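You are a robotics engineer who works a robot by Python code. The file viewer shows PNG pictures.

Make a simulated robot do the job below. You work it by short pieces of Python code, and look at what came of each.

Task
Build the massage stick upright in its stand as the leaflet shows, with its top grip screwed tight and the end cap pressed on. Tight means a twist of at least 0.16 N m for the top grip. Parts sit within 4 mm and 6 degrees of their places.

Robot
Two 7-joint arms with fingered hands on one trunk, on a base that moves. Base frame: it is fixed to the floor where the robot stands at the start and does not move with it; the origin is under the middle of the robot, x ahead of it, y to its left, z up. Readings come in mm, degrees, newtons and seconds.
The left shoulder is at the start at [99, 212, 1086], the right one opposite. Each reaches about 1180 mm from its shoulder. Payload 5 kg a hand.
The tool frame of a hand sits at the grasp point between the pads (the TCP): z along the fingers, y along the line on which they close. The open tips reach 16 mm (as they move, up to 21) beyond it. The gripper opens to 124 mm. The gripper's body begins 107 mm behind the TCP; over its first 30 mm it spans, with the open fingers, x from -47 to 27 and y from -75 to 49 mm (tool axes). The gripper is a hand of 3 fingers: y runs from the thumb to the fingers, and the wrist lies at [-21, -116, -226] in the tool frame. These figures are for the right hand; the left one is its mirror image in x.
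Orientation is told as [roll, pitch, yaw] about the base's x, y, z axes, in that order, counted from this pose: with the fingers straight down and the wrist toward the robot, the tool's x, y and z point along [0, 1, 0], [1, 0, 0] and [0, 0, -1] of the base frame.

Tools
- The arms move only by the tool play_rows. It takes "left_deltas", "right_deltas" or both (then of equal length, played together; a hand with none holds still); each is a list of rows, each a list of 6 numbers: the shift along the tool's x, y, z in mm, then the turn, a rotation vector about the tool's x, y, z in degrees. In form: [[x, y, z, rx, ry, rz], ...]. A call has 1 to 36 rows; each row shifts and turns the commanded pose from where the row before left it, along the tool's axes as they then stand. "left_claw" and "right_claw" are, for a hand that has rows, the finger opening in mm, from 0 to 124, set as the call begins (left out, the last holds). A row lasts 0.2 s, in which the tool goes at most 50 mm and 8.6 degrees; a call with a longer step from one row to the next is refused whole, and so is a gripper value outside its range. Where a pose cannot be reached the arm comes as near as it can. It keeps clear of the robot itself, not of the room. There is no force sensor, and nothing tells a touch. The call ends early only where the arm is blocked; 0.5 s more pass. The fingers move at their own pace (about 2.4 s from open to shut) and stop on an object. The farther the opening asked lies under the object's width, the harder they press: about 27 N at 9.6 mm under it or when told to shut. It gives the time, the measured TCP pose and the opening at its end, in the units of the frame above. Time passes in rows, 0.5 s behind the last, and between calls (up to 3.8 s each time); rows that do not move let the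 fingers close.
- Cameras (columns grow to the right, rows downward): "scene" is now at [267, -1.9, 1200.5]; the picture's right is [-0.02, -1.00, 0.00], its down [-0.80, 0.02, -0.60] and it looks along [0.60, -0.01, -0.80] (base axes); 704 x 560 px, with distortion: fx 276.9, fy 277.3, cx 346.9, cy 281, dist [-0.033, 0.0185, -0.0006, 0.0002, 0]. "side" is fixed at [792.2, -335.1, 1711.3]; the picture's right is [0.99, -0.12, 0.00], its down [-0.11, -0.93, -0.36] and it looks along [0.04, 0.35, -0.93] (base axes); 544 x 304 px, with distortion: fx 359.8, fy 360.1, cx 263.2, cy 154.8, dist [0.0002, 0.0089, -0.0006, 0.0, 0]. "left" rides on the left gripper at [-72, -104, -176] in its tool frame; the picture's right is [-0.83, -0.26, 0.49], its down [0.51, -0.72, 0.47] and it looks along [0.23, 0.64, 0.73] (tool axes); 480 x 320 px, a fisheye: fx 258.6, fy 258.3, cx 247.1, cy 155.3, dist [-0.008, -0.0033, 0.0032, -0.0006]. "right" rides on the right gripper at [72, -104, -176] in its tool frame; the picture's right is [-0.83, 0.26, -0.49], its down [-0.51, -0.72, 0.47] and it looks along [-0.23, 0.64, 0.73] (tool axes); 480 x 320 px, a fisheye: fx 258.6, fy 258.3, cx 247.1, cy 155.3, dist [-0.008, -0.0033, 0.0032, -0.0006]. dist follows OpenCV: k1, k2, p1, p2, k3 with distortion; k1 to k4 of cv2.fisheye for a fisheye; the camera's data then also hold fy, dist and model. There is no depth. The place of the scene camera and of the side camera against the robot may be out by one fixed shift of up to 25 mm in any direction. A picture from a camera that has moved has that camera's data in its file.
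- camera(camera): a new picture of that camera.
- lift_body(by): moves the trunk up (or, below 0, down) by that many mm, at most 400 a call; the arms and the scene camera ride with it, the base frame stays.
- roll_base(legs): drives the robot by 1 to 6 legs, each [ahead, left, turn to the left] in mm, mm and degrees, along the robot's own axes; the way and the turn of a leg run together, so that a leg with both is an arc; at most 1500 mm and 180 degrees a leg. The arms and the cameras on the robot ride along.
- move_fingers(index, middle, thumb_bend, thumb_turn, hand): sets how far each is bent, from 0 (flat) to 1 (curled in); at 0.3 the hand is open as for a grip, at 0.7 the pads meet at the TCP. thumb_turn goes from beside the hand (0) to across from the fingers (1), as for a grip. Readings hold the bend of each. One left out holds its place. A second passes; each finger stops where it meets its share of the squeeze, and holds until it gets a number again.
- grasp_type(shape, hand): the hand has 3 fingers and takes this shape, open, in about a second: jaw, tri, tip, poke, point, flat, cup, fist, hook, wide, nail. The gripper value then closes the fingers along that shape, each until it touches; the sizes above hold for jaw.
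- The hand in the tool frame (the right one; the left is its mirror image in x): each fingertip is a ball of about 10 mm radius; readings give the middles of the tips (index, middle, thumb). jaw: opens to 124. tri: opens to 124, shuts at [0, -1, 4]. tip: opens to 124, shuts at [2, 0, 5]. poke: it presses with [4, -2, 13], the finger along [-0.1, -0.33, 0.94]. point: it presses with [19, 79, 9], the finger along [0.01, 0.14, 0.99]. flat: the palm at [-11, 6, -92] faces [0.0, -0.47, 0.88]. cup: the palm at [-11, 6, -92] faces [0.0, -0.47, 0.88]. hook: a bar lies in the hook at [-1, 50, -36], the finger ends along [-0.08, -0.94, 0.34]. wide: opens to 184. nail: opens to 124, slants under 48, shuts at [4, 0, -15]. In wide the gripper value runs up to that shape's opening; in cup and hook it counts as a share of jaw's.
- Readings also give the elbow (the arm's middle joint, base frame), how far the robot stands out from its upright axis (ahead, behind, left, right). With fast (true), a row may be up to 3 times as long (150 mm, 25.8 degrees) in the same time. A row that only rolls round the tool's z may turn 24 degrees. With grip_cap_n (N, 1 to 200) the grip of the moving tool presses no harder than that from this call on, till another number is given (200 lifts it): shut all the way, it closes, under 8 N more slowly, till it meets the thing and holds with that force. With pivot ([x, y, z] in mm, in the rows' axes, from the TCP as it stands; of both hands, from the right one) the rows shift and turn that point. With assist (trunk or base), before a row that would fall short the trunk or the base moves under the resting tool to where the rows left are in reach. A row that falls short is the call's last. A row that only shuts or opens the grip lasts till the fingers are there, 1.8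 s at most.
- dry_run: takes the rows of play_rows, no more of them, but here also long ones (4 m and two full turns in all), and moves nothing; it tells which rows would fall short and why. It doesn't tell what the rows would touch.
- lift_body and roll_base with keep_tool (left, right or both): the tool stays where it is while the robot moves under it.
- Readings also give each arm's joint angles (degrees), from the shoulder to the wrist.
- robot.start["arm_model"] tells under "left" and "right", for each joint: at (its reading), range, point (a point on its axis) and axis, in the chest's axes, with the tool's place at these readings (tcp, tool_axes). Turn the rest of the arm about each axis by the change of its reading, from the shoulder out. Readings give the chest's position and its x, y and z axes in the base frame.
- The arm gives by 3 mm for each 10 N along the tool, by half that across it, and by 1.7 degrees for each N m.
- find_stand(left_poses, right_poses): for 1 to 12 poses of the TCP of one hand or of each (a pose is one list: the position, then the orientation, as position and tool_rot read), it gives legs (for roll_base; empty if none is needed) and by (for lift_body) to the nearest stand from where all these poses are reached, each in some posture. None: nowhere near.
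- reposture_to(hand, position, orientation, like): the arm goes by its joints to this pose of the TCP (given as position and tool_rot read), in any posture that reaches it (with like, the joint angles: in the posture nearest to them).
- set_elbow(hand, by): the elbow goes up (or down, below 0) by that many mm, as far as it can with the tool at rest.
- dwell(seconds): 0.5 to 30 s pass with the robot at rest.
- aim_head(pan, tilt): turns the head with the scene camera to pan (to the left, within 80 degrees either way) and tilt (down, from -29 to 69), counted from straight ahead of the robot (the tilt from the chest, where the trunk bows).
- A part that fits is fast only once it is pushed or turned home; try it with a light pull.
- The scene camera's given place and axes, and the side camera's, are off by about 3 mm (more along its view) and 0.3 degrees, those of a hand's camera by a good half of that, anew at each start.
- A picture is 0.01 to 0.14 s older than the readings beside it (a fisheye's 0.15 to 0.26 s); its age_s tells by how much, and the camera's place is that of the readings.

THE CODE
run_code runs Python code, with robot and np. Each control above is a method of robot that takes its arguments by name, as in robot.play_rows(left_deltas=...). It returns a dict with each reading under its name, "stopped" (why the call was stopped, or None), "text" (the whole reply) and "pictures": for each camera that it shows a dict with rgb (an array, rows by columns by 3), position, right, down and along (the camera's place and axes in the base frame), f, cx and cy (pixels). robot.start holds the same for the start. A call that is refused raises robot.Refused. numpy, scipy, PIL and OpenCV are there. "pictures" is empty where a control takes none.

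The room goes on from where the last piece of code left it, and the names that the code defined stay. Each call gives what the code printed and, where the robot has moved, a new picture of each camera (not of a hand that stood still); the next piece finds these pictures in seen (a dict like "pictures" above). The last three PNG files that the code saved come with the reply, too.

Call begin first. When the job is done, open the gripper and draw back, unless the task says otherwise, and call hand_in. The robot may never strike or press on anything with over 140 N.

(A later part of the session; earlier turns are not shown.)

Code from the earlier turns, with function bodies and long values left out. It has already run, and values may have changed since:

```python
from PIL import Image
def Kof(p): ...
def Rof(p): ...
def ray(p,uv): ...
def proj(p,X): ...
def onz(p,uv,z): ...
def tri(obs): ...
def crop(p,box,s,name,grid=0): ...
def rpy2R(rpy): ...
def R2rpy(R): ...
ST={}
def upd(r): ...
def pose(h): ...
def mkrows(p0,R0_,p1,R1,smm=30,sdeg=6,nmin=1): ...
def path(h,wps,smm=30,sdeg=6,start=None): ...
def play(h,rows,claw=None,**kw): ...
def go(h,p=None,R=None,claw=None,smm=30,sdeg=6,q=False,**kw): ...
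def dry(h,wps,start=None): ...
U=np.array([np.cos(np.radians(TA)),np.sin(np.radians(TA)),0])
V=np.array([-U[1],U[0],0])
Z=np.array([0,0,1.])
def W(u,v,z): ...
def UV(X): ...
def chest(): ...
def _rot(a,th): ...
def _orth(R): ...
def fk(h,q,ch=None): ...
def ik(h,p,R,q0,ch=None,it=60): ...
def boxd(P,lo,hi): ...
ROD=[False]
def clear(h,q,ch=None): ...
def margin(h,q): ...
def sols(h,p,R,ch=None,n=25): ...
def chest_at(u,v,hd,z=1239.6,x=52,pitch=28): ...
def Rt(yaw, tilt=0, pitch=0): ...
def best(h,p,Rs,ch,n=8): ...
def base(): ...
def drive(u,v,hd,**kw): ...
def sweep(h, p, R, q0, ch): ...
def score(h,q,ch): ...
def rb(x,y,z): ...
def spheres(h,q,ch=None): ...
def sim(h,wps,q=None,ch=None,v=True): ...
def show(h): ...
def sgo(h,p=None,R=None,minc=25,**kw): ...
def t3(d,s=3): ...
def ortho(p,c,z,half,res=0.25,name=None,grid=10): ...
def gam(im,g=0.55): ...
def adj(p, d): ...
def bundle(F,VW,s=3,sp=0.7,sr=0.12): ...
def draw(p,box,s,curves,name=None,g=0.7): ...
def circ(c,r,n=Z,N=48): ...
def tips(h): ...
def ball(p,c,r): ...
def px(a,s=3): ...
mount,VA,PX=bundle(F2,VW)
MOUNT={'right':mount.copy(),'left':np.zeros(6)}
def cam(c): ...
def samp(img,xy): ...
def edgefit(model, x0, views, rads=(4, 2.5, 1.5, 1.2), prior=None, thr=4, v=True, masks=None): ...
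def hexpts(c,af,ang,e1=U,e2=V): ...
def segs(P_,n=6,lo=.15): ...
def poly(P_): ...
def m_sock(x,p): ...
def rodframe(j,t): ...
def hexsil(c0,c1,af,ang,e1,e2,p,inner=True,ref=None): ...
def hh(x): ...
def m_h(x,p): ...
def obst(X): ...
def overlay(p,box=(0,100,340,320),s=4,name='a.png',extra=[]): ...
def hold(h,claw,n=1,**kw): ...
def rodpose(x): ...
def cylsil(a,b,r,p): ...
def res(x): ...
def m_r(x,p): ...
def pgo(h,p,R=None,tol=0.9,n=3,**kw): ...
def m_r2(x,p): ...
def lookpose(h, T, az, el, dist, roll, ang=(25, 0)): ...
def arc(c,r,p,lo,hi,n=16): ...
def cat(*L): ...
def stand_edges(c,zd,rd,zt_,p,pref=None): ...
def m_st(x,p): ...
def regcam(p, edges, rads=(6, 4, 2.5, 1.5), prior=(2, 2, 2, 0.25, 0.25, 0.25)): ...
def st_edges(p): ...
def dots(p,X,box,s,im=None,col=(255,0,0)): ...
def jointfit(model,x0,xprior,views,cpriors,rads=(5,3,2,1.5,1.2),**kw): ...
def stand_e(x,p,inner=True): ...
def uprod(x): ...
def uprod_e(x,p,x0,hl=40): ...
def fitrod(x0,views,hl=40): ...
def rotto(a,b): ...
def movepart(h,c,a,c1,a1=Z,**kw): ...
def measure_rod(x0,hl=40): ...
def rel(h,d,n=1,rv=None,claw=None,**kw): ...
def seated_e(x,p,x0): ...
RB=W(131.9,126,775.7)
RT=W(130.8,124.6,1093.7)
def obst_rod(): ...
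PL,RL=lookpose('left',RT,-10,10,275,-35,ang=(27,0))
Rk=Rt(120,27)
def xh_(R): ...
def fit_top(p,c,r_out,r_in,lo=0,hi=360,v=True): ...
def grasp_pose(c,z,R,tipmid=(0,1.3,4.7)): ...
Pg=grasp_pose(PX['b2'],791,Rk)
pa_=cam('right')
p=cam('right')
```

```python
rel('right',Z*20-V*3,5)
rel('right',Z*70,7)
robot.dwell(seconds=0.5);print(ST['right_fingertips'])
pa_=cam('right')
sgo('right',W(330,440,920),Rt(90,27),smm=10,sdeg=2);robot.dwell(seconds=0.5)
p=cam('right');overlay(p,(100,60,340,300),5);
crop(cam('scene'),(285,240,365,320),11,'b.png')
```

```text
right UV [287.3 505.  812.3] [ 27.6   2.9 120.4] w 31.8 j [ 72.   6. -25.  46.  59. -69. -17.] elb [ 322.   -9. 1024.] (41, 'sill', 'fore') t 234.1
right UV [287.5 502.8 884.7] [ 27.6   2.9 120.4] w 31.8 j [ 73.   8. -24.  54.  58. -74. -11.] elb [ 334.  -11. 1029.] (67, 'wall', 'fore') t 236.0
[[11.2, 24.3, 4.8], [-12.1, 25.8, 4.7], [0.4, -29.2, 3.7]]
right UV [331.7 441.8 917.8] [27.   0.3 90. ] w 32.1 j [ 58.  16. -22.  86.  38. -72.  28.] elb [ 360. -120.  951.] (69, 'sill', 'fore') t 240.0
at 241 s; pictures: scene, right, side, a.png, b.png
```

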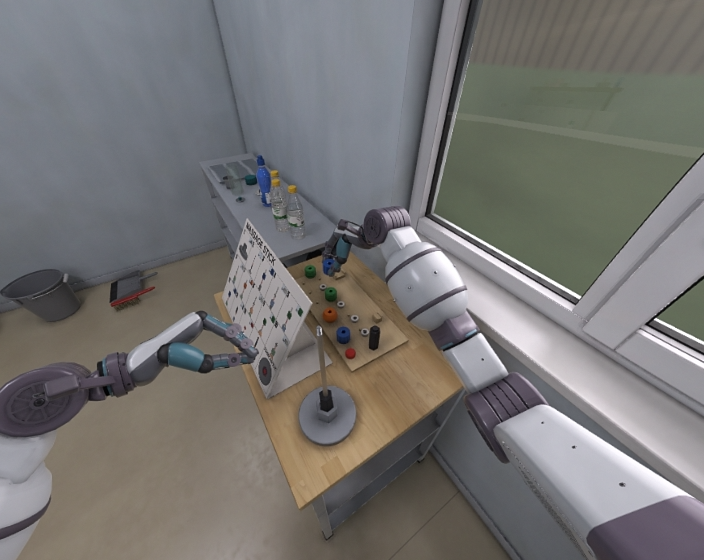

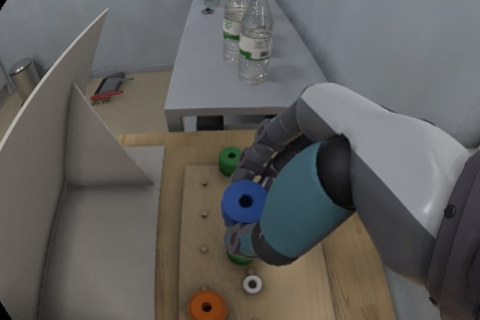

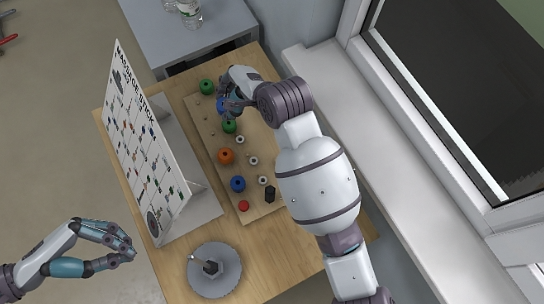

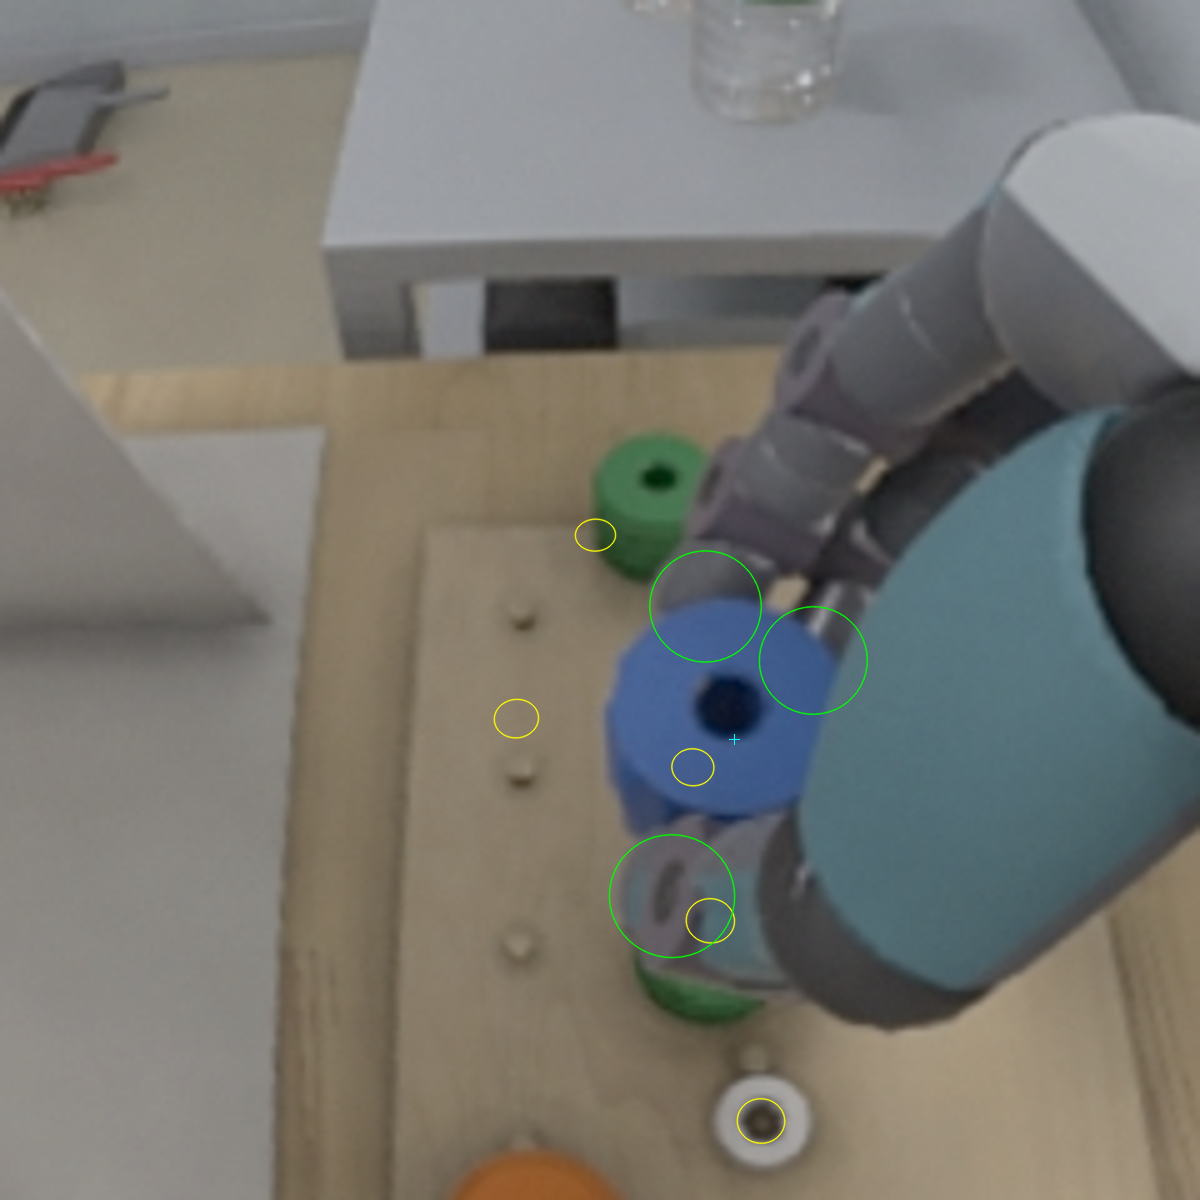

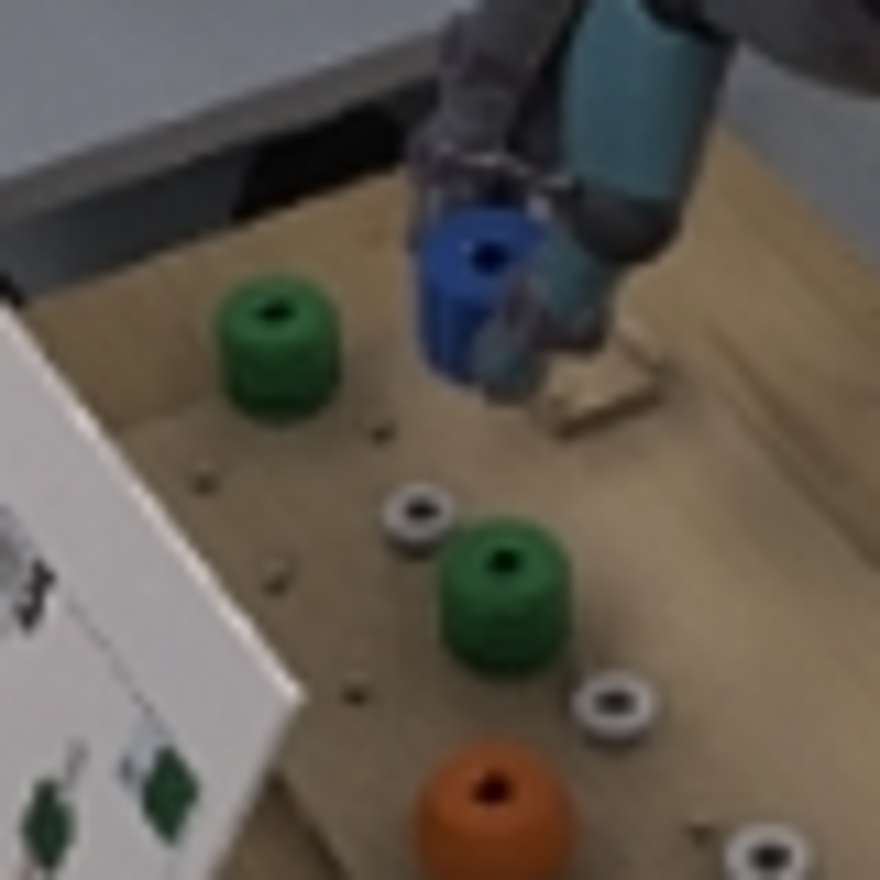

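```python
sgo('right',W(335,420,1000),Rt(92,27),smm=15)
r=upd(robot.lift_body(by=60,keep_tool='left'));show('right')
r=drive(-145,-450,85,keep_tool='left');show('right');show('left')
Rpl=Rt(100,27)
sgo('right',W(240,170,1135),Rpl,smm=15,sdeg=2)
ROD[0]=0
sgo('left',PL,RL,smm=10)
sgo('right',RT+Z*42-xh_(Rpl)*45,Rpl,smm=10,sdeg=2)
robot.dwell(seconds=0.5);pr,pl,ps,pd=cam('right'),cam('left'),cam('scene'),cam('side')
def four(T,name='a.png',views=None,hw=(55,55,25,30),out=480):
    ims=[]
    for p,h_ in zip(views,hw):
        c=proj(p,T).astype(int);ims.append(np.array(Image.fromarray(gam(p['rgb'],.8)).crop((c[0]-h_,c[1]-h_,c[0]+h_,c[1]+h_)).resize((out,out),Image.BICUBIC)))
    Image.fromarray(np.vstack([np.hstack(ims[:2]),np.hstack(ims[2:])]) if len(ims)==4 else np.hstack(ims)).save(name)
four(RT+Z*20-xh_(Rpl)*20,views=[pr,pl,ps,pd],out=640)
```

```text
right UV [ 333.9  418.9 1001.6] [27.1 -0.1 91.9] w 32.1 j [ 61.  18. -20.  92.  41. -80.  29.] elb [ 384. -116.  972.] (59, 'sill', 'upper') t 242.2
right UV [ 334.5  419.8 1060.8] [26.9 -0.1 91.7] w 32.2 j [ 54.  17. -20.  85.  41. -77.  27.] elb [ 366. -125. 1054.] (83, 'wall', 'fore') t 243.8
base [-144.9 -446.7] 84.7 t 248.1
right UV [ 302.   266.8 1059.8] [27.  -0.2 90.2] w 32.2 j [ 54.  17. -20.  85.  42. -77.  26.] elb [ 313. -279. 1055.] (118, 'wall', 'fore') t 248.1
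left UV [  20.8  193.5 1014.2] [-61.1 -11.6  71. ] w 0.3 j [ 24.  32. -10. 101.  92. -55.   6.] elb [-496. -107.  978.] (180, 'rod', 'hand') t 248.1
right UV [ 240.2  168.8 1135.4] [26.9 -0.3 99.6] w 32.4 j [ 51.  21. -18. 104.  50. -89.  29.] elb [ 333. -314. 1045.] (129, 'sill', 'upper') t 250.6
left UV [  39.2  194.5 1018.9] [-61.1 -11.6  70.9] w 0.3 j [ 26.  31. -12. 100.  91. -54.   8.] elb [-480. -104.  977.] (167, 'leaf', 'hand') t 251.6
right UV [ 176.   114.6 1135.9] [ 27.1   0.1 100. ] w 32.3 j [ 46.  21. -20. 116.  48. -93.  36.] elb [ 321. -340. 1023.] (130, 'sill', 'upper') t 253.7
at 254 s; pictures: scene, right, left, side, a.png
```

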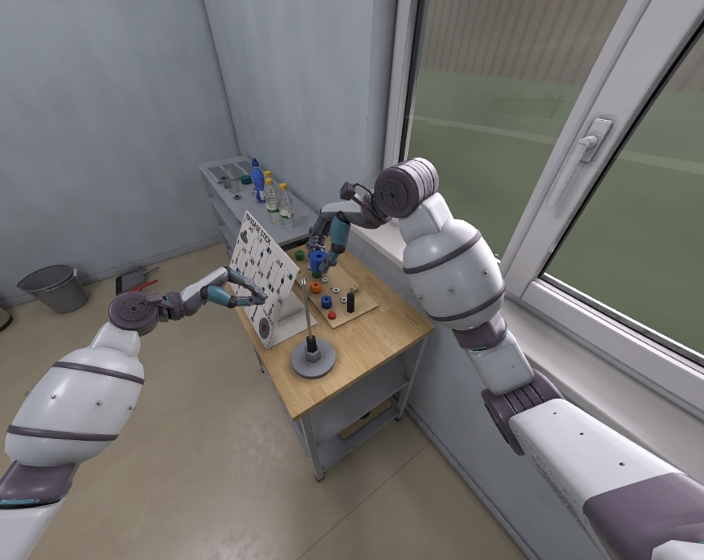

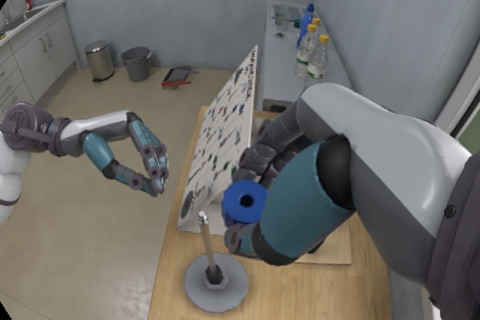

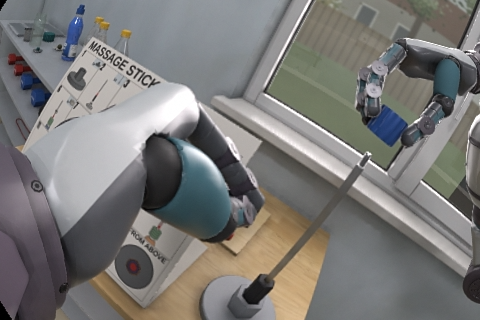

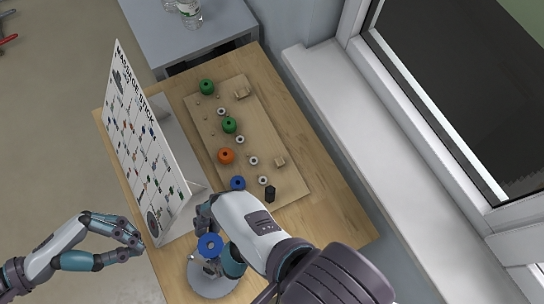

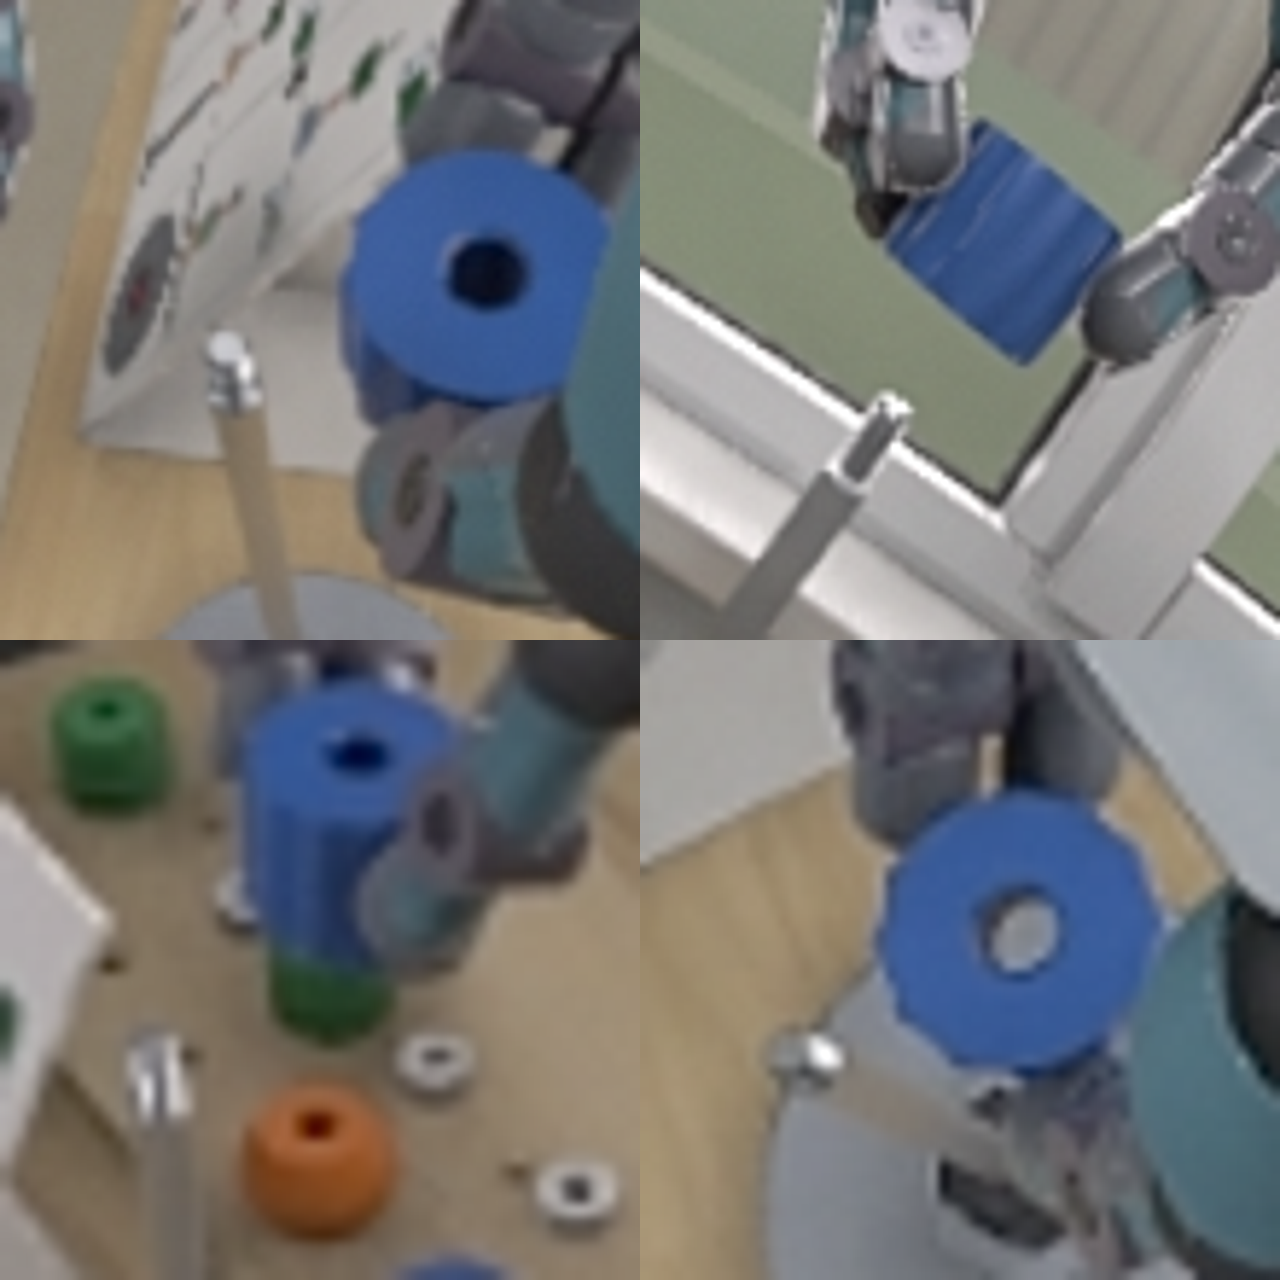

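```python
def cylends(c,a,r,p,far,n=14,lo=-80,hi=80):
    # half rim of a circle with centre c, axis a; far=True: the half away from the camera
    d=p['position']-c;e1=d-a*(a@d);e1/=np.linalg.norm(e1);e2=np.cross(a,e1)
    t=np.radians(np.linspace(lo,hi,n)+(180 if far else 0))[:,None]
    return c+r*(np.cos(t)*e1+np.sin(t)*e2),-np.sin(t)*e1+np.cos(t)*e2
def axis_of(x3,x4):
    a=Z+np.tan(np.radians(x3))*U+np.tan(np.radians(x4))*V;return a/np.linalg.norm(a)
def tip_e(x,p,L=70):
    t=W(*x[:3]);a=axis_of(x[3],x[4])
    return cat(segs(cylsil(t-a*15,t-a*L,x[5],p),12,.05),segs(cylsil(t-a*2,t-a*11,x[6],p),4),cylends(t,a,x[6]-0.6,p,True,5,-40,40))
xt=edgefit(tip_e,[130.8,124.6,1094,-.2,-.2,4.75,3.7],[pr,pl],rads=(6,4,2.5,1.5),prior=[8,8,8,2,2,.5,.7])
def show4(views,fn,T,hw=(55,55,25,30),out=640,name='a.png'):
    ims=[]
    for p,h_ in zip(views,hw):
        c=proj(p,T).astype(int);ims.append(dots(p,fn(p),(c[0]-h_,c[1]-h_,c[0]+h_,c[1]+h_),out/(2*h_)+1e-6)[:out,:out])
    Image.fromarray(np.vstack([np.hstack(ims[:2]),np.hstack(ims[2:])]) if len(ims)==4 else np.hstack(ims)).save(name)
show4([pr,pl,ps,pd],lambda p:tip_e(xt,p)[0],RT-Z*15,hw=(30,30,20,20))
```

```text
fit [132.15, 125.61, 1093.69, 1.16, -0.45, 4.82, 2.7] med res px 0.11 n [37, 35]
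at 254 s; pictures: a.png
```

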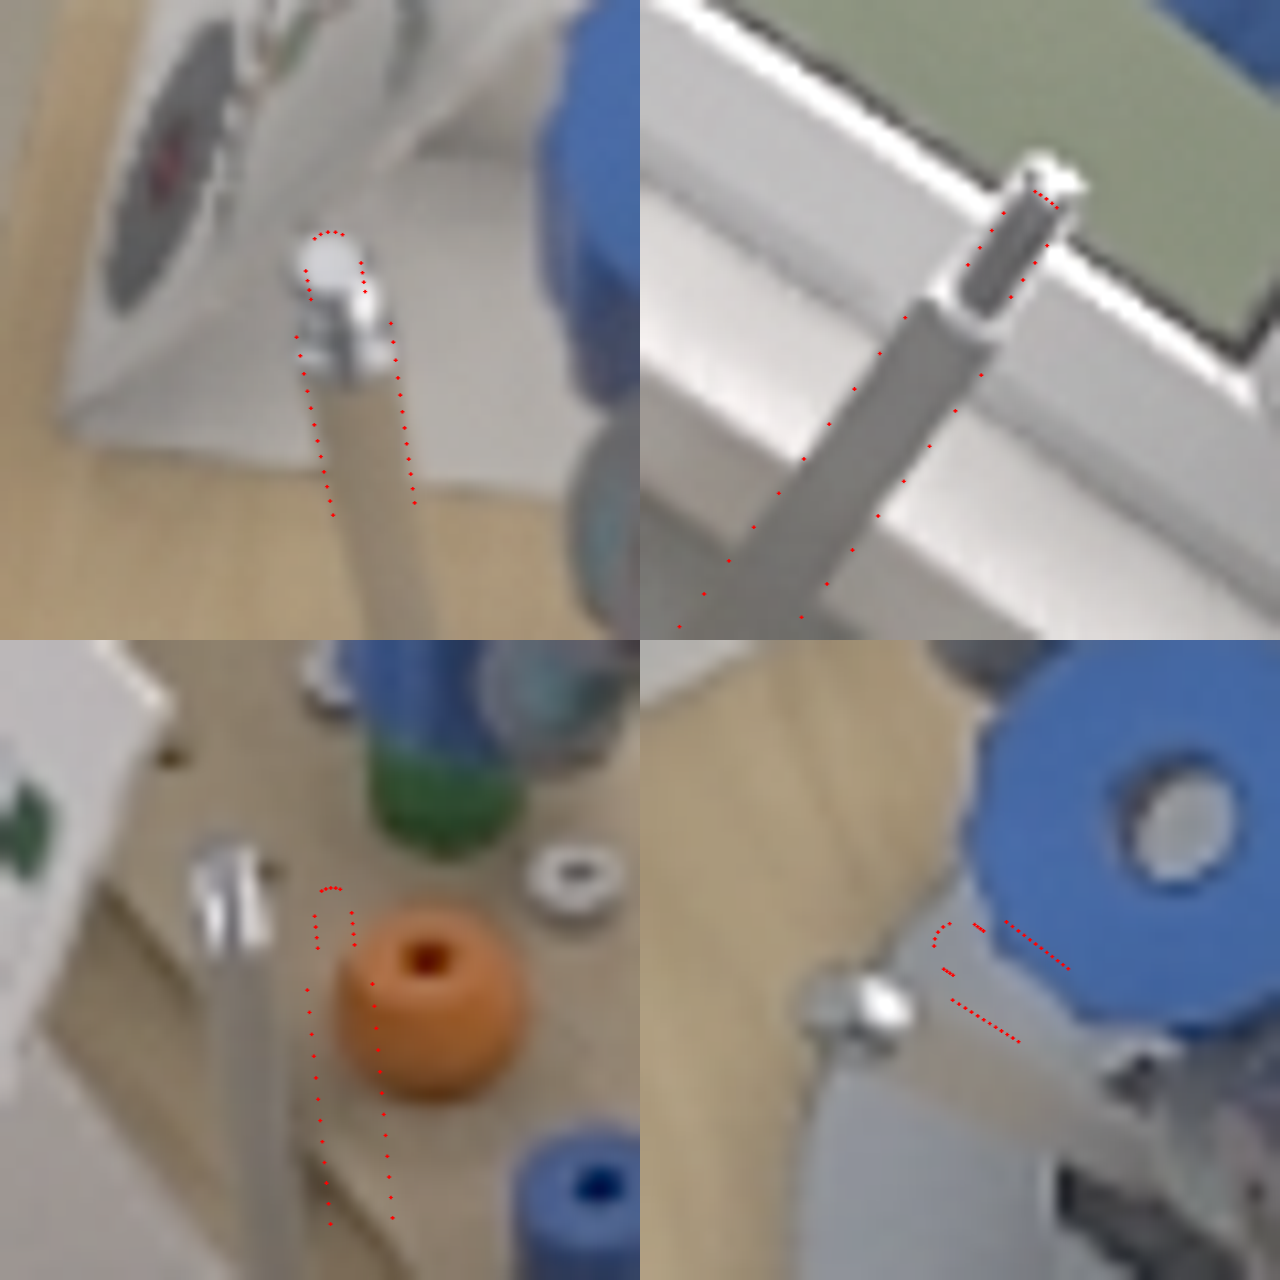

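```python
def uncrop(p,T,h_,xy,out=640):
    c=proj(p,T).astype(int);return (np.array(xy)+.5)/(out/(2*h_))-.5+c-h_
RT,e=tri([(pr,uncrop(pr,RT-Z*15,30,(331,259))),(pl,uncrop(pl,RT-Z*15,30,(1056-640,172)))]);print(UV(RT),e)
RT0=W(130.8,124.6,1093.7)
def shift_to(p,X,uv):
    o,d=ray(p,uv);v=X-o;s=v-d*(v@d);return np.r_[Rof(p)@s,0,0,0]
MOUNT['scene']=shift_to(ps,RT,uncrop(ps,RT0-Z*15,20,(226,860-640)))
MOUNT['side']=shift_to(pd,RT,uncrop(pd,RT0-Z*15,20,(832-640,1003-640)))
print(MOUNT)
def cam(c):
    p=robot.camera(camera=c)['pictures'][c]
    p=adj(p,MOUNT[c]);p['name']=c
    if c in('left','right'): p['tcp']=pose(c); p['tips']=tips(c)
    return p
pr,pl,ps,pd=[cam(c) for c in('right','left','scene','side')]
def fingermask(p,X,ft):
    # True where X is not hidden by the right hand's fingers (capsule model)
    o=p['position'];d=X-o;L_=np.linalg.norm(d,axis=1);d=d/L_[:,None];ok=np.ones(len(X),bool)
    for c,r in ft:
        t=d@(c-o);dist=np.linalg.norm(o+d*t[:,None]-c,axis=1);ok&=~((dist<r)&(t<L_+3))
    return ok
def handspheres(h='right'):
    P_,R=pose(h);f=np.array(ST[h+'_fingertips']);S=[]
    for i in (0,1):
        pts=[f[i],f[i]+[0,9,-20],np.array([f[i][0],f[i][1]*.55+30,-42]),np.array([f[i][0],42,-88])]
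        if f[i][2]<-40: pts=[f[i],f[i]+[0,20,10],np.array([f[i][0],42,-50]),np.array([f[i][0],42,-88])]
        for a,b,r in zip(pts[:-1],pts[1:],(10,12,12)): S+=[(a+t*(b-a),r) for t in np.linspace(0,1,5)]
    pts=[f[2],f[2]+[0,-11,-21],np.array([-3,f[2][1]*.5-30,-52]),np.array([-8,-48,-100])]
    for a,b,r in zip(pts[:-1],pts[1:],(10.5,12.5,19)): S+=[(a+t*(b-a),r) for t in np.linspace(0,1,6)]
    return [(P_+R@c,r) for c,r in S]
def cyl_e(x,p,r,hgt,rh,x0,HS,sides=True):
    def one(x):
        c=W(*x[:3]);a=axis_of(x[3],x[4]);t=c+a*hgt;L_=[]
        el=np.degrees(np.arcsin((p['position']-t)@axis_of(*x0[3:5])/np.linalg.norm(p['position']-t)))
        nm=p['name']
        if nm in('right','side'):
            L_+=[cylends(t,a,r,p,True,20,-85,85)]
            if rh: L_+=[cylends(t,a,rh,p,True,16,-170,170)]
            if nm=='right' and sides: L_+=[cylends(t,a,r,p,False,14,-70,70),segs(cylsil(c,t,r,p),6)]
            if nm=='side': L_+=[cylends(c,a,r,p,False,14,-75,75)]
        elif nm=='scene': L_+=[cylends(t,a,r,p,True,14),cylends(c,a,r,p,False,14),segs(cylsil(c,t,r,p),6)]
        else: L_+=[cylends(t,a,r,p,UV(p['position'])[2]>x0[2]+hgt,12,-65,65),cylends(c,a,r,p,UV(p['position'])[2]<x0[2],12,-65,65),segs(cylsil(c,t,r,p),8,.08)]
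        return cat(*L_)
    X,T=one(x);key=(id(p),tuple(x0))
    if key not in _mc: _mc[key]=fingermask(p,one(x0)[0],HS)
    return X[_mc[key]],T[_mc[key]]
_mc={}
HS=handspheres();P_,R_=pose('right')
c0=UV(P_+R_@np.array([0,0,4.7])-Z*19)
x0=np.r_[c0,0,-4]
mdl=lambda x,p:cyl_e(x,p,19.3,35,6,x0,HS)
xc=edgefit(mdl,x0,[pr,pl,ps,pd],rads=(6,4,2.5,1.5),prior=[8,8,8,10,10])
show4([pr,pl,ps,pd],lambda p:np.vstack([mdl(xc,p)[0],RT[None]]),RT+Z*25-xh_(Rpl)*25)
```

```text
[ 132.9  125.  1096.1] [1.3, 1.3]
{'right': array([ 0.8,  0.4, -3.2, -0.3, -0.1, -0.1]), 'left': array([0., 0., 0., 0., 0., 0.]), 'scene': array([15.7,  3.6,  2.5,  0. ,  0. ,  0. ]), 'side': array([12.4, -5.1,  4. ,  0. ,  0. ,  0. ])}
fit [172.74, 120.9, 1111.26, 3.9, -9.43] med res px 0.62 n [51, 33, 29, 47]
at 254 s; pictures: a.png
```

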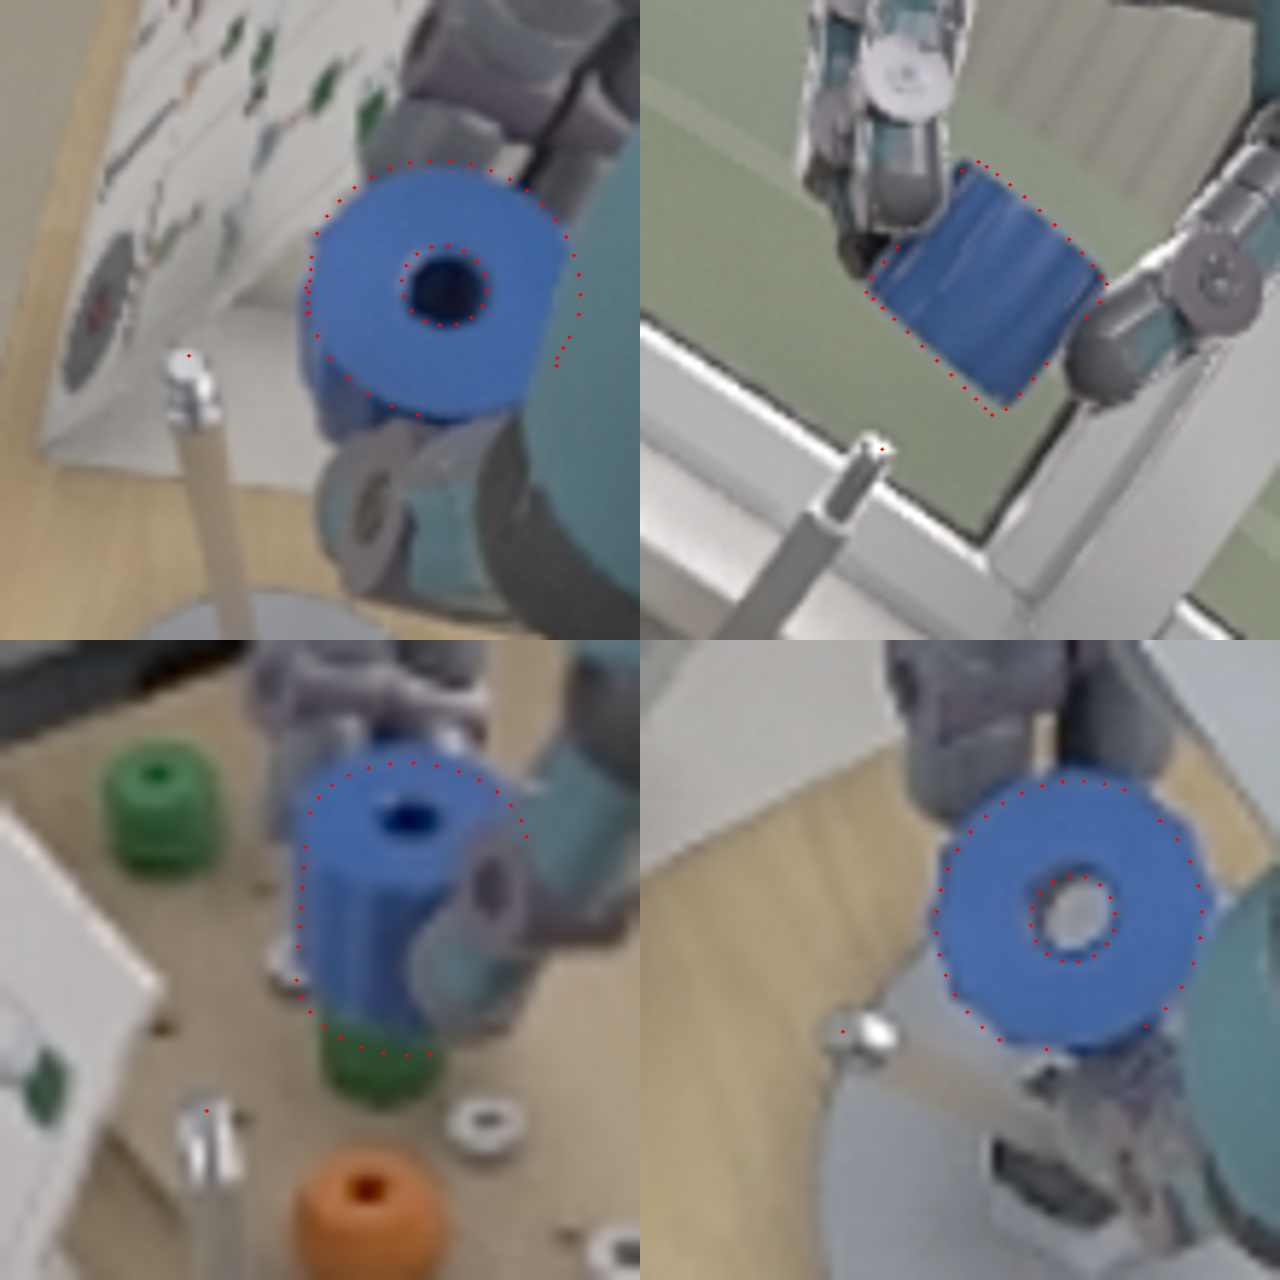

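```python
MOUNT['left']=shift_to(robot.camera(camera='left')['pictures']['left'],RT,uncrop(pl,RT0-Z*15,30,(1056-640,172)))
print(MOUNT['left'])
RA=(RT-RB)/np.linalg.norm(RT-RB)
def rod_e(p,L=70,HS=None):
    L_=[segs(cylsil(RT-RA*17,RT-RA*L,4.8,p),12,.05)]
    if p['name']=='left': L_.append(cylends(RT-RA*15,RA,4.8,p,False,4,-50,50))
    X,T=cat(*L_)
    if HS is not None: m=fingermask(p,X,HS);X,T=X[m],T[m]
    return X,T
def measure(x0,r,hgt,rh,names=('right','left','scene','side'),L=70,rodin=('left','scene'),dims=False,efn=None,prior=(6,6,6,8,8),rads=(5,3,2,1.5),sh=True):
    robot.dwell(seconds=0.5)
    views=[cam(c) for c in names];HS=handspheres();x0=np.array(x0,float);_mc.clear();efn=efn or cyl_e
    RE={id(p):rod_e(p,L,HS) for p in views if p['name'] in rodin}
    def mdl(x,p):
        e=efn(x[:5],p,x[5] if dims else r,x[6] if dims else hgt,rh,x0,HS)
        return cat(e,RE[id(p)]) if id(p) in RE else e
    cp={'right':(1.5,.15),'left':(2,.15),'scene':(3,.1),'side':(3,.1)}
    x,vs=jointfit(mdl,np.r_[x0,r,hgt] if dims else x0,np.r_[prior,1,2] if dims else prior,views,[cp[n] for n in names],rads=rads)
    hwd={'right':45,'left':45,'scene':25,'side':25}
    ims=[]
    for p0,p in zip(views,vs):
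        h_=hwd[p['name']];c=proj(p,(W(*x[:3])+RT)/2+Z*5).astype(int);ims.append(dots(p,np.vstack([mdl(x,p0)[0],RT[None]]),(c[0]-h_,c[1]-h_,c[0]+h_,c[1]+h_),540/(2*h_)+1e-6)[:540,:540])
    if sh: Image.fromarray(np.vstack([np.hstack(ims[:2]),np.hstack(ims[2:])]) if len(ims)==4 else np.hstack(ims)).save('a.png')
    c=W(*x[:3]);a=axis_of(x[3],x[4]);print('bottom - tip (u,v,z)',(UV(c)-UV(RT)).round(2).tolist(),'lean',x[3:5])
    return x,c,a
xc,c,a=measure(xc,19.3,35,6,rodin=('right','left','scene'),dims=True)
```

```text
[ 0.6  1.1 -0.3  0.   0.   0. ]
x [172.95, 120.06, 1113.49, 6.18, -6.4, 20.1, 33.57] cams [[-0.0, -0.1, -7.8, 0.8, 0.4, -0.0], [0.9, -2.0, -0.2, 0.0, 0.0, -0.0], [0.7, 1.0, 0.2, -0.0, 0.0, 0.0], [1.0, -0.1, -0.0, -0.0, 0.0, -0.0]]
bottom - tip (u,v,z) [40.01, -4.9, 17.43] lean [ 6.2 -6.4]
at 255 s; pictures: scene, side, a.png
```

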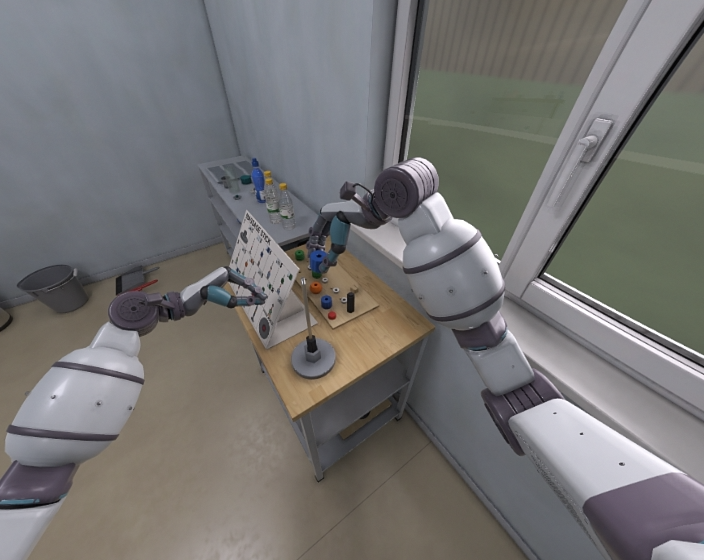

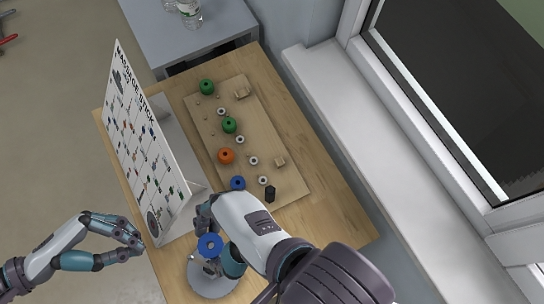

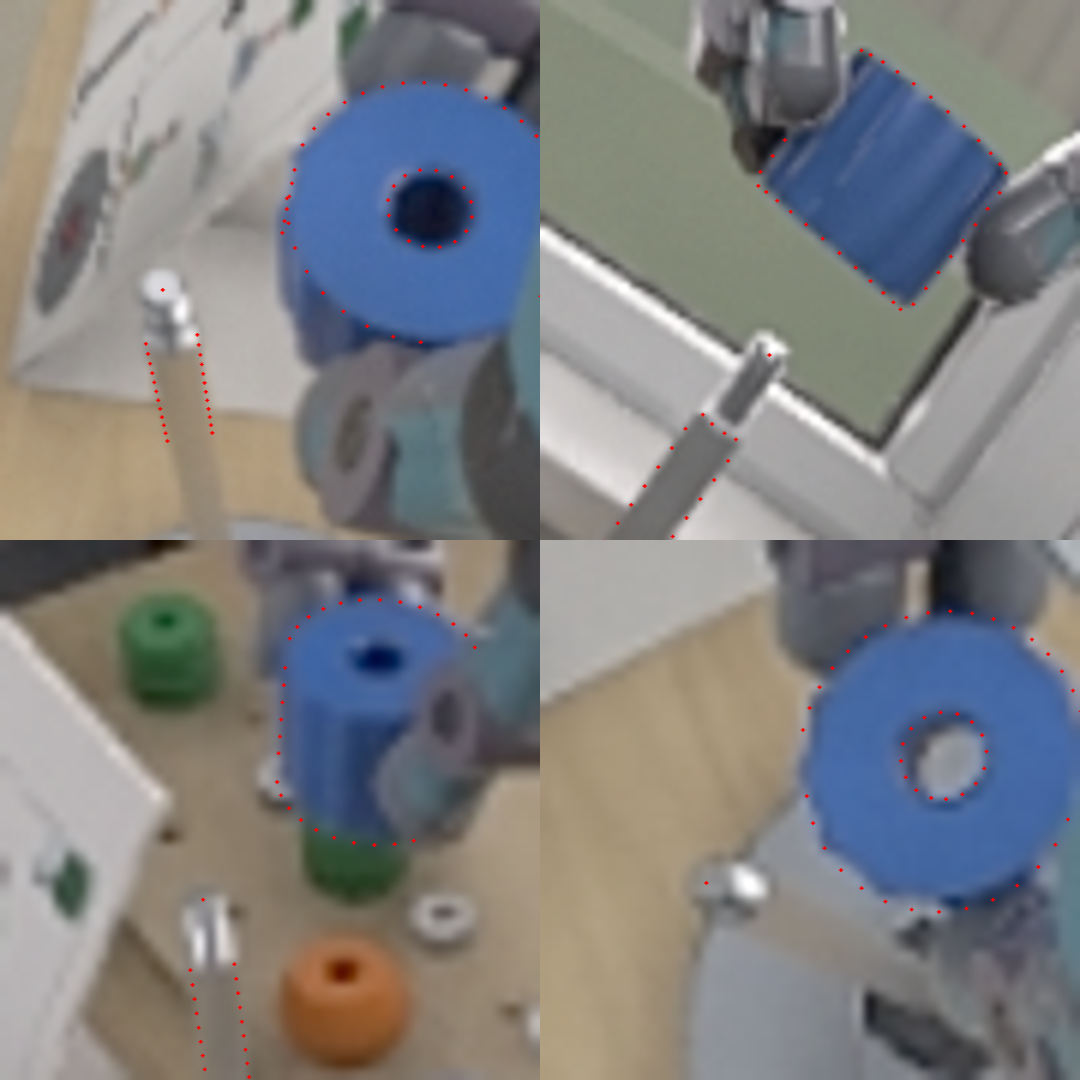

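```python
movepart('right',c,a,RT+Z*10,axis_of(1.2,0),smm=6,sdeg=1.2)
x0=np.r_[UV(RT)+[0,0,10],1.2,0]
xc,c,a=measure(x0,19.5,34,6,rads=(6,4,2.5,1.5))
```

```text
right UV [ 133.2  122.8 1128.1] [20.8  5.  99.8] w 32.3 j [  51.   18.  -27.  114.   43. -100.   41.] elb [ 314. -298. 1036.] (145, 'sill', 'upper') t 256.8
x [130.75, 125.33, 1104.72, 2.86, 0.22] cams [[1.2, -1.1, 0.0, 0.0, 0.0, -0.0], [-0.4, -0.2, -0.0, 0.0, -0.0, -0.0], [1.0, 0.9, -0.0, -0.3, 0.0, -0.0], [0.8, 0.4, 0.1, -0.0, 0.0, -0.0]]
bottom - tip (u,v,z) [-2.19, 0.37, 8.66] lean [2.9 0.2]
at 257 s; pictures: scene, right, side, a.png
```

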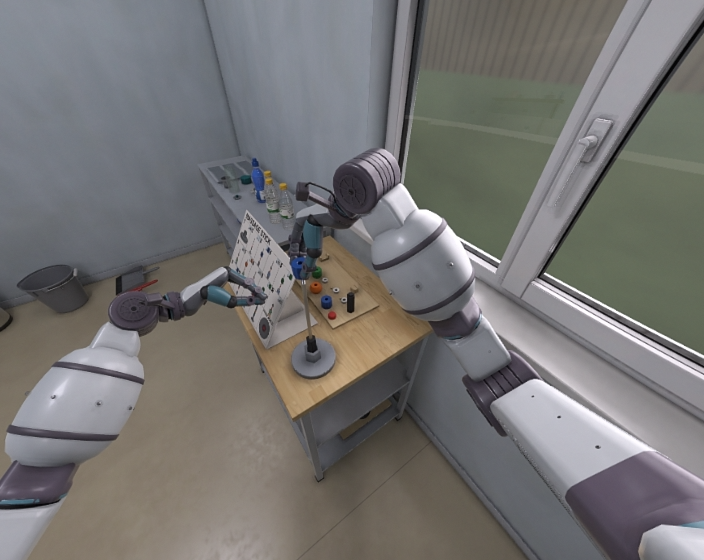

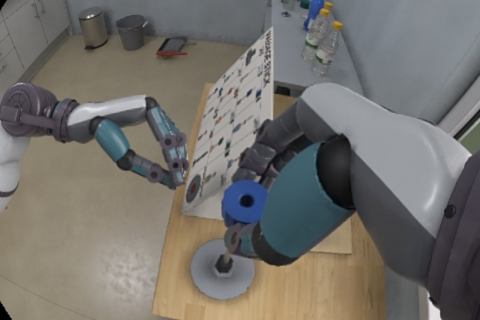

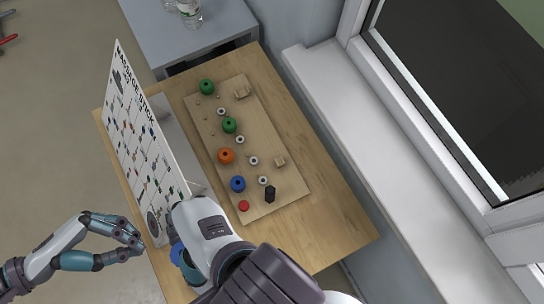

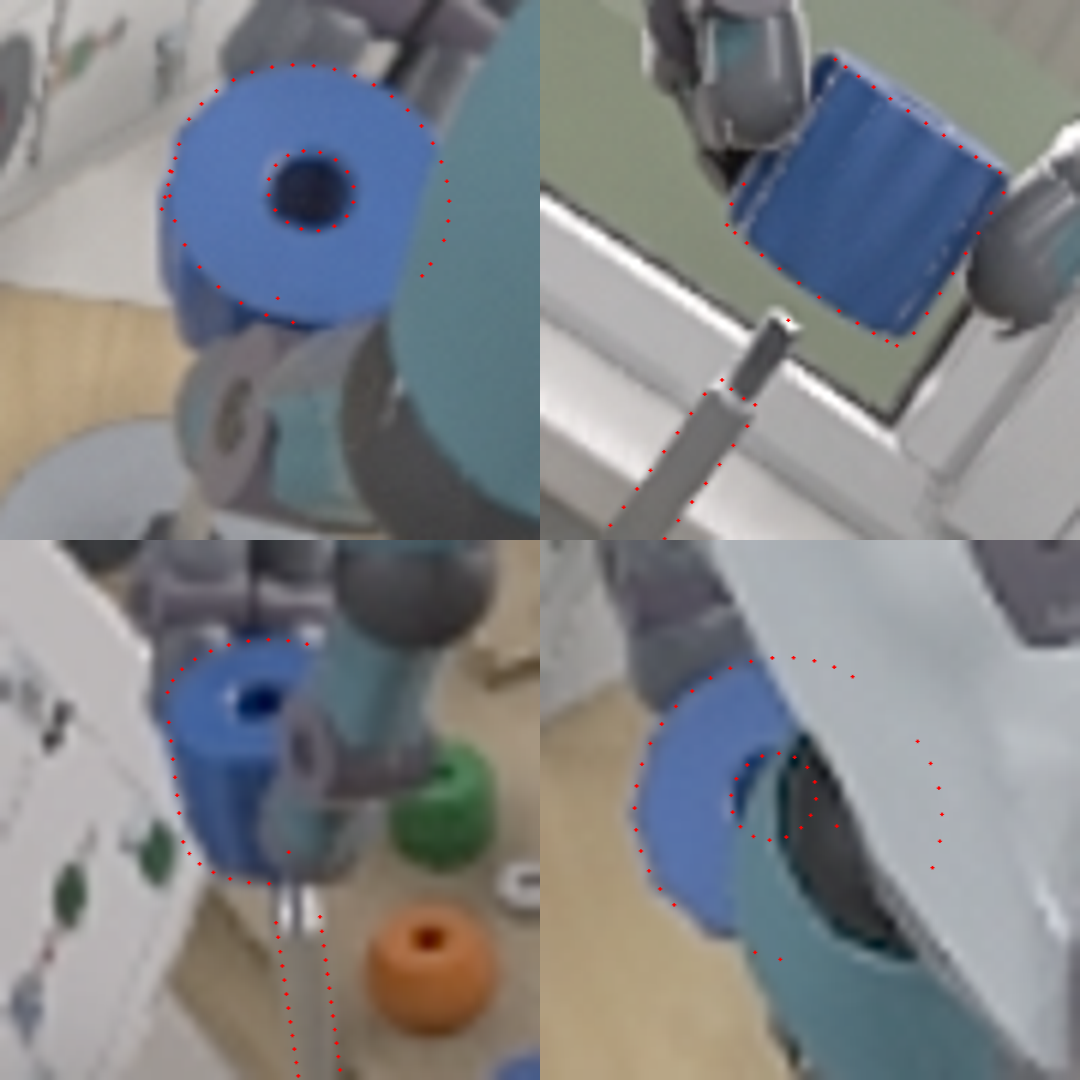

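```python
movepart('right',c,a,RT+Z*4,axis_of(1.5,0),smm=3,sdeg=1)
N3=('right','left','scene')
xc,c,a=measure(np.r_[UV(RT)+[0,0,4],1.5,0],19.8,34,6,N3)
```

```text
right UV [ 134.2  123.2 1123.7] [19.9  4.7 99.7] w 32.3 j [ 51.  18. -28. 115.  43. -99.  40.] elb [ 314. -298. 1036.] (144, 'sill', 'upper') t 257.9
x [133.87, 125.07, 1099.45, 3.1, -0.18] cams [[3.4, -0.3, -0.1, 0.0, 0.0, -0.0], [-0.6, 0.0, 0.0, 0.0, -0.0, 0.0], [1.1, 4.2, 0.0, -0.0, 0.0, 0.0]]
bottom - tip (u,v,z) [0.93, 0.11, 3.39] lean [ 3.1 -0.2]
at 258 s; pictures: scene, right, side, a.png
```

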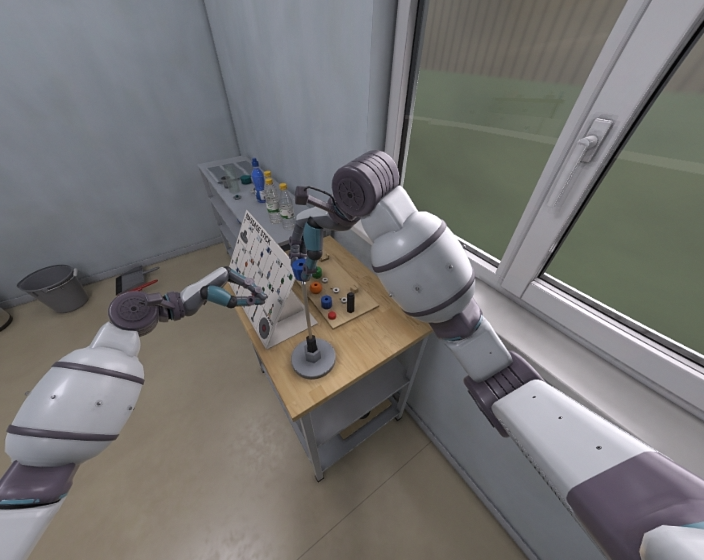

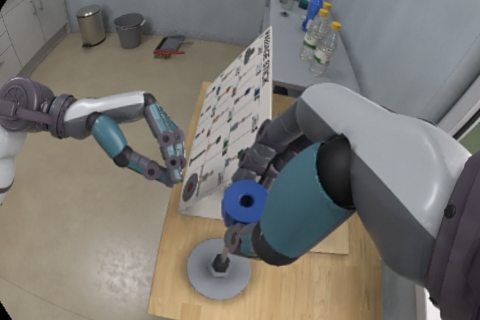

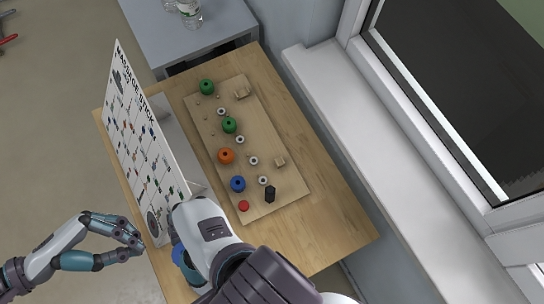

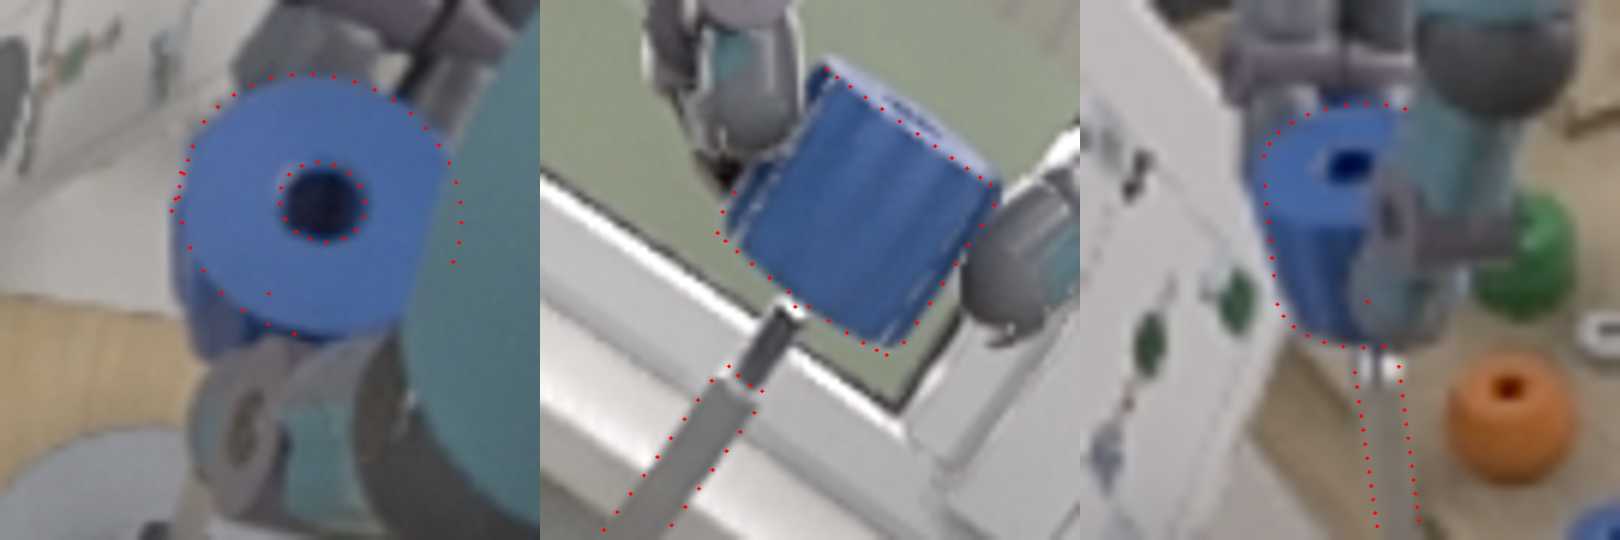

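```python
plA=cam('left')
PL2,RL2=lookpose('left',RT,42,3,280,-45,ang=(27,0));print(UV(PL2),R2rpy(RL2))
print(sim('left',[(PL-U*40,RL),(PL2-U*30-V*30,RL2),(PL2,RL2)]))
for az in (25,42,55):
    P2,R2=lookpose('left',RT,az,3,280,-45,ang=(27,0));print(az,UV(P2),end=' ');sim('left',[(P2,R2)])
```

```text
[  36.7   87.9 1001. ] [-72.2  -6.6 125.8]
sim ok True worst (185, 'leaf', 'hand') margin 10 [ -8.1 -10.3  -1.4 130.2  16.6 -34.9  47.9] [-302.  -479.2  908.2]
(True, (185, 'leaf', 'hand'), array([ -8.1, -10.3,  -1.4, 130.2,  16.6, -34.9,  47.9]))
25 [  30.1  117.6 1001. ] sim ok True worst (171, 'leaf', 'hand') margin 20 [  0.   12.5  -2.9 124.2  40.9 -36.3  47.5] [-441.  -336.4  899.7]
42 [  36.7   87.9 1001. ] sim ok True worst (170, 'leaf', 'hand') margin 14 [ -8.   -9.   -2.1 130.2  15.2 -34.5  50.2] [-311.2 -474.9  906.5]
55 [  47.5   67.2 1001. ] sim ok False worst (170, 'leaf', 'hand') margin 2 [-13.9 -21.   -6.9 130.8 -10.5 -26.6  61.5] [-237.8 -551.   945.7]
at 258 s; pictures: none, as the robot has not moved
```

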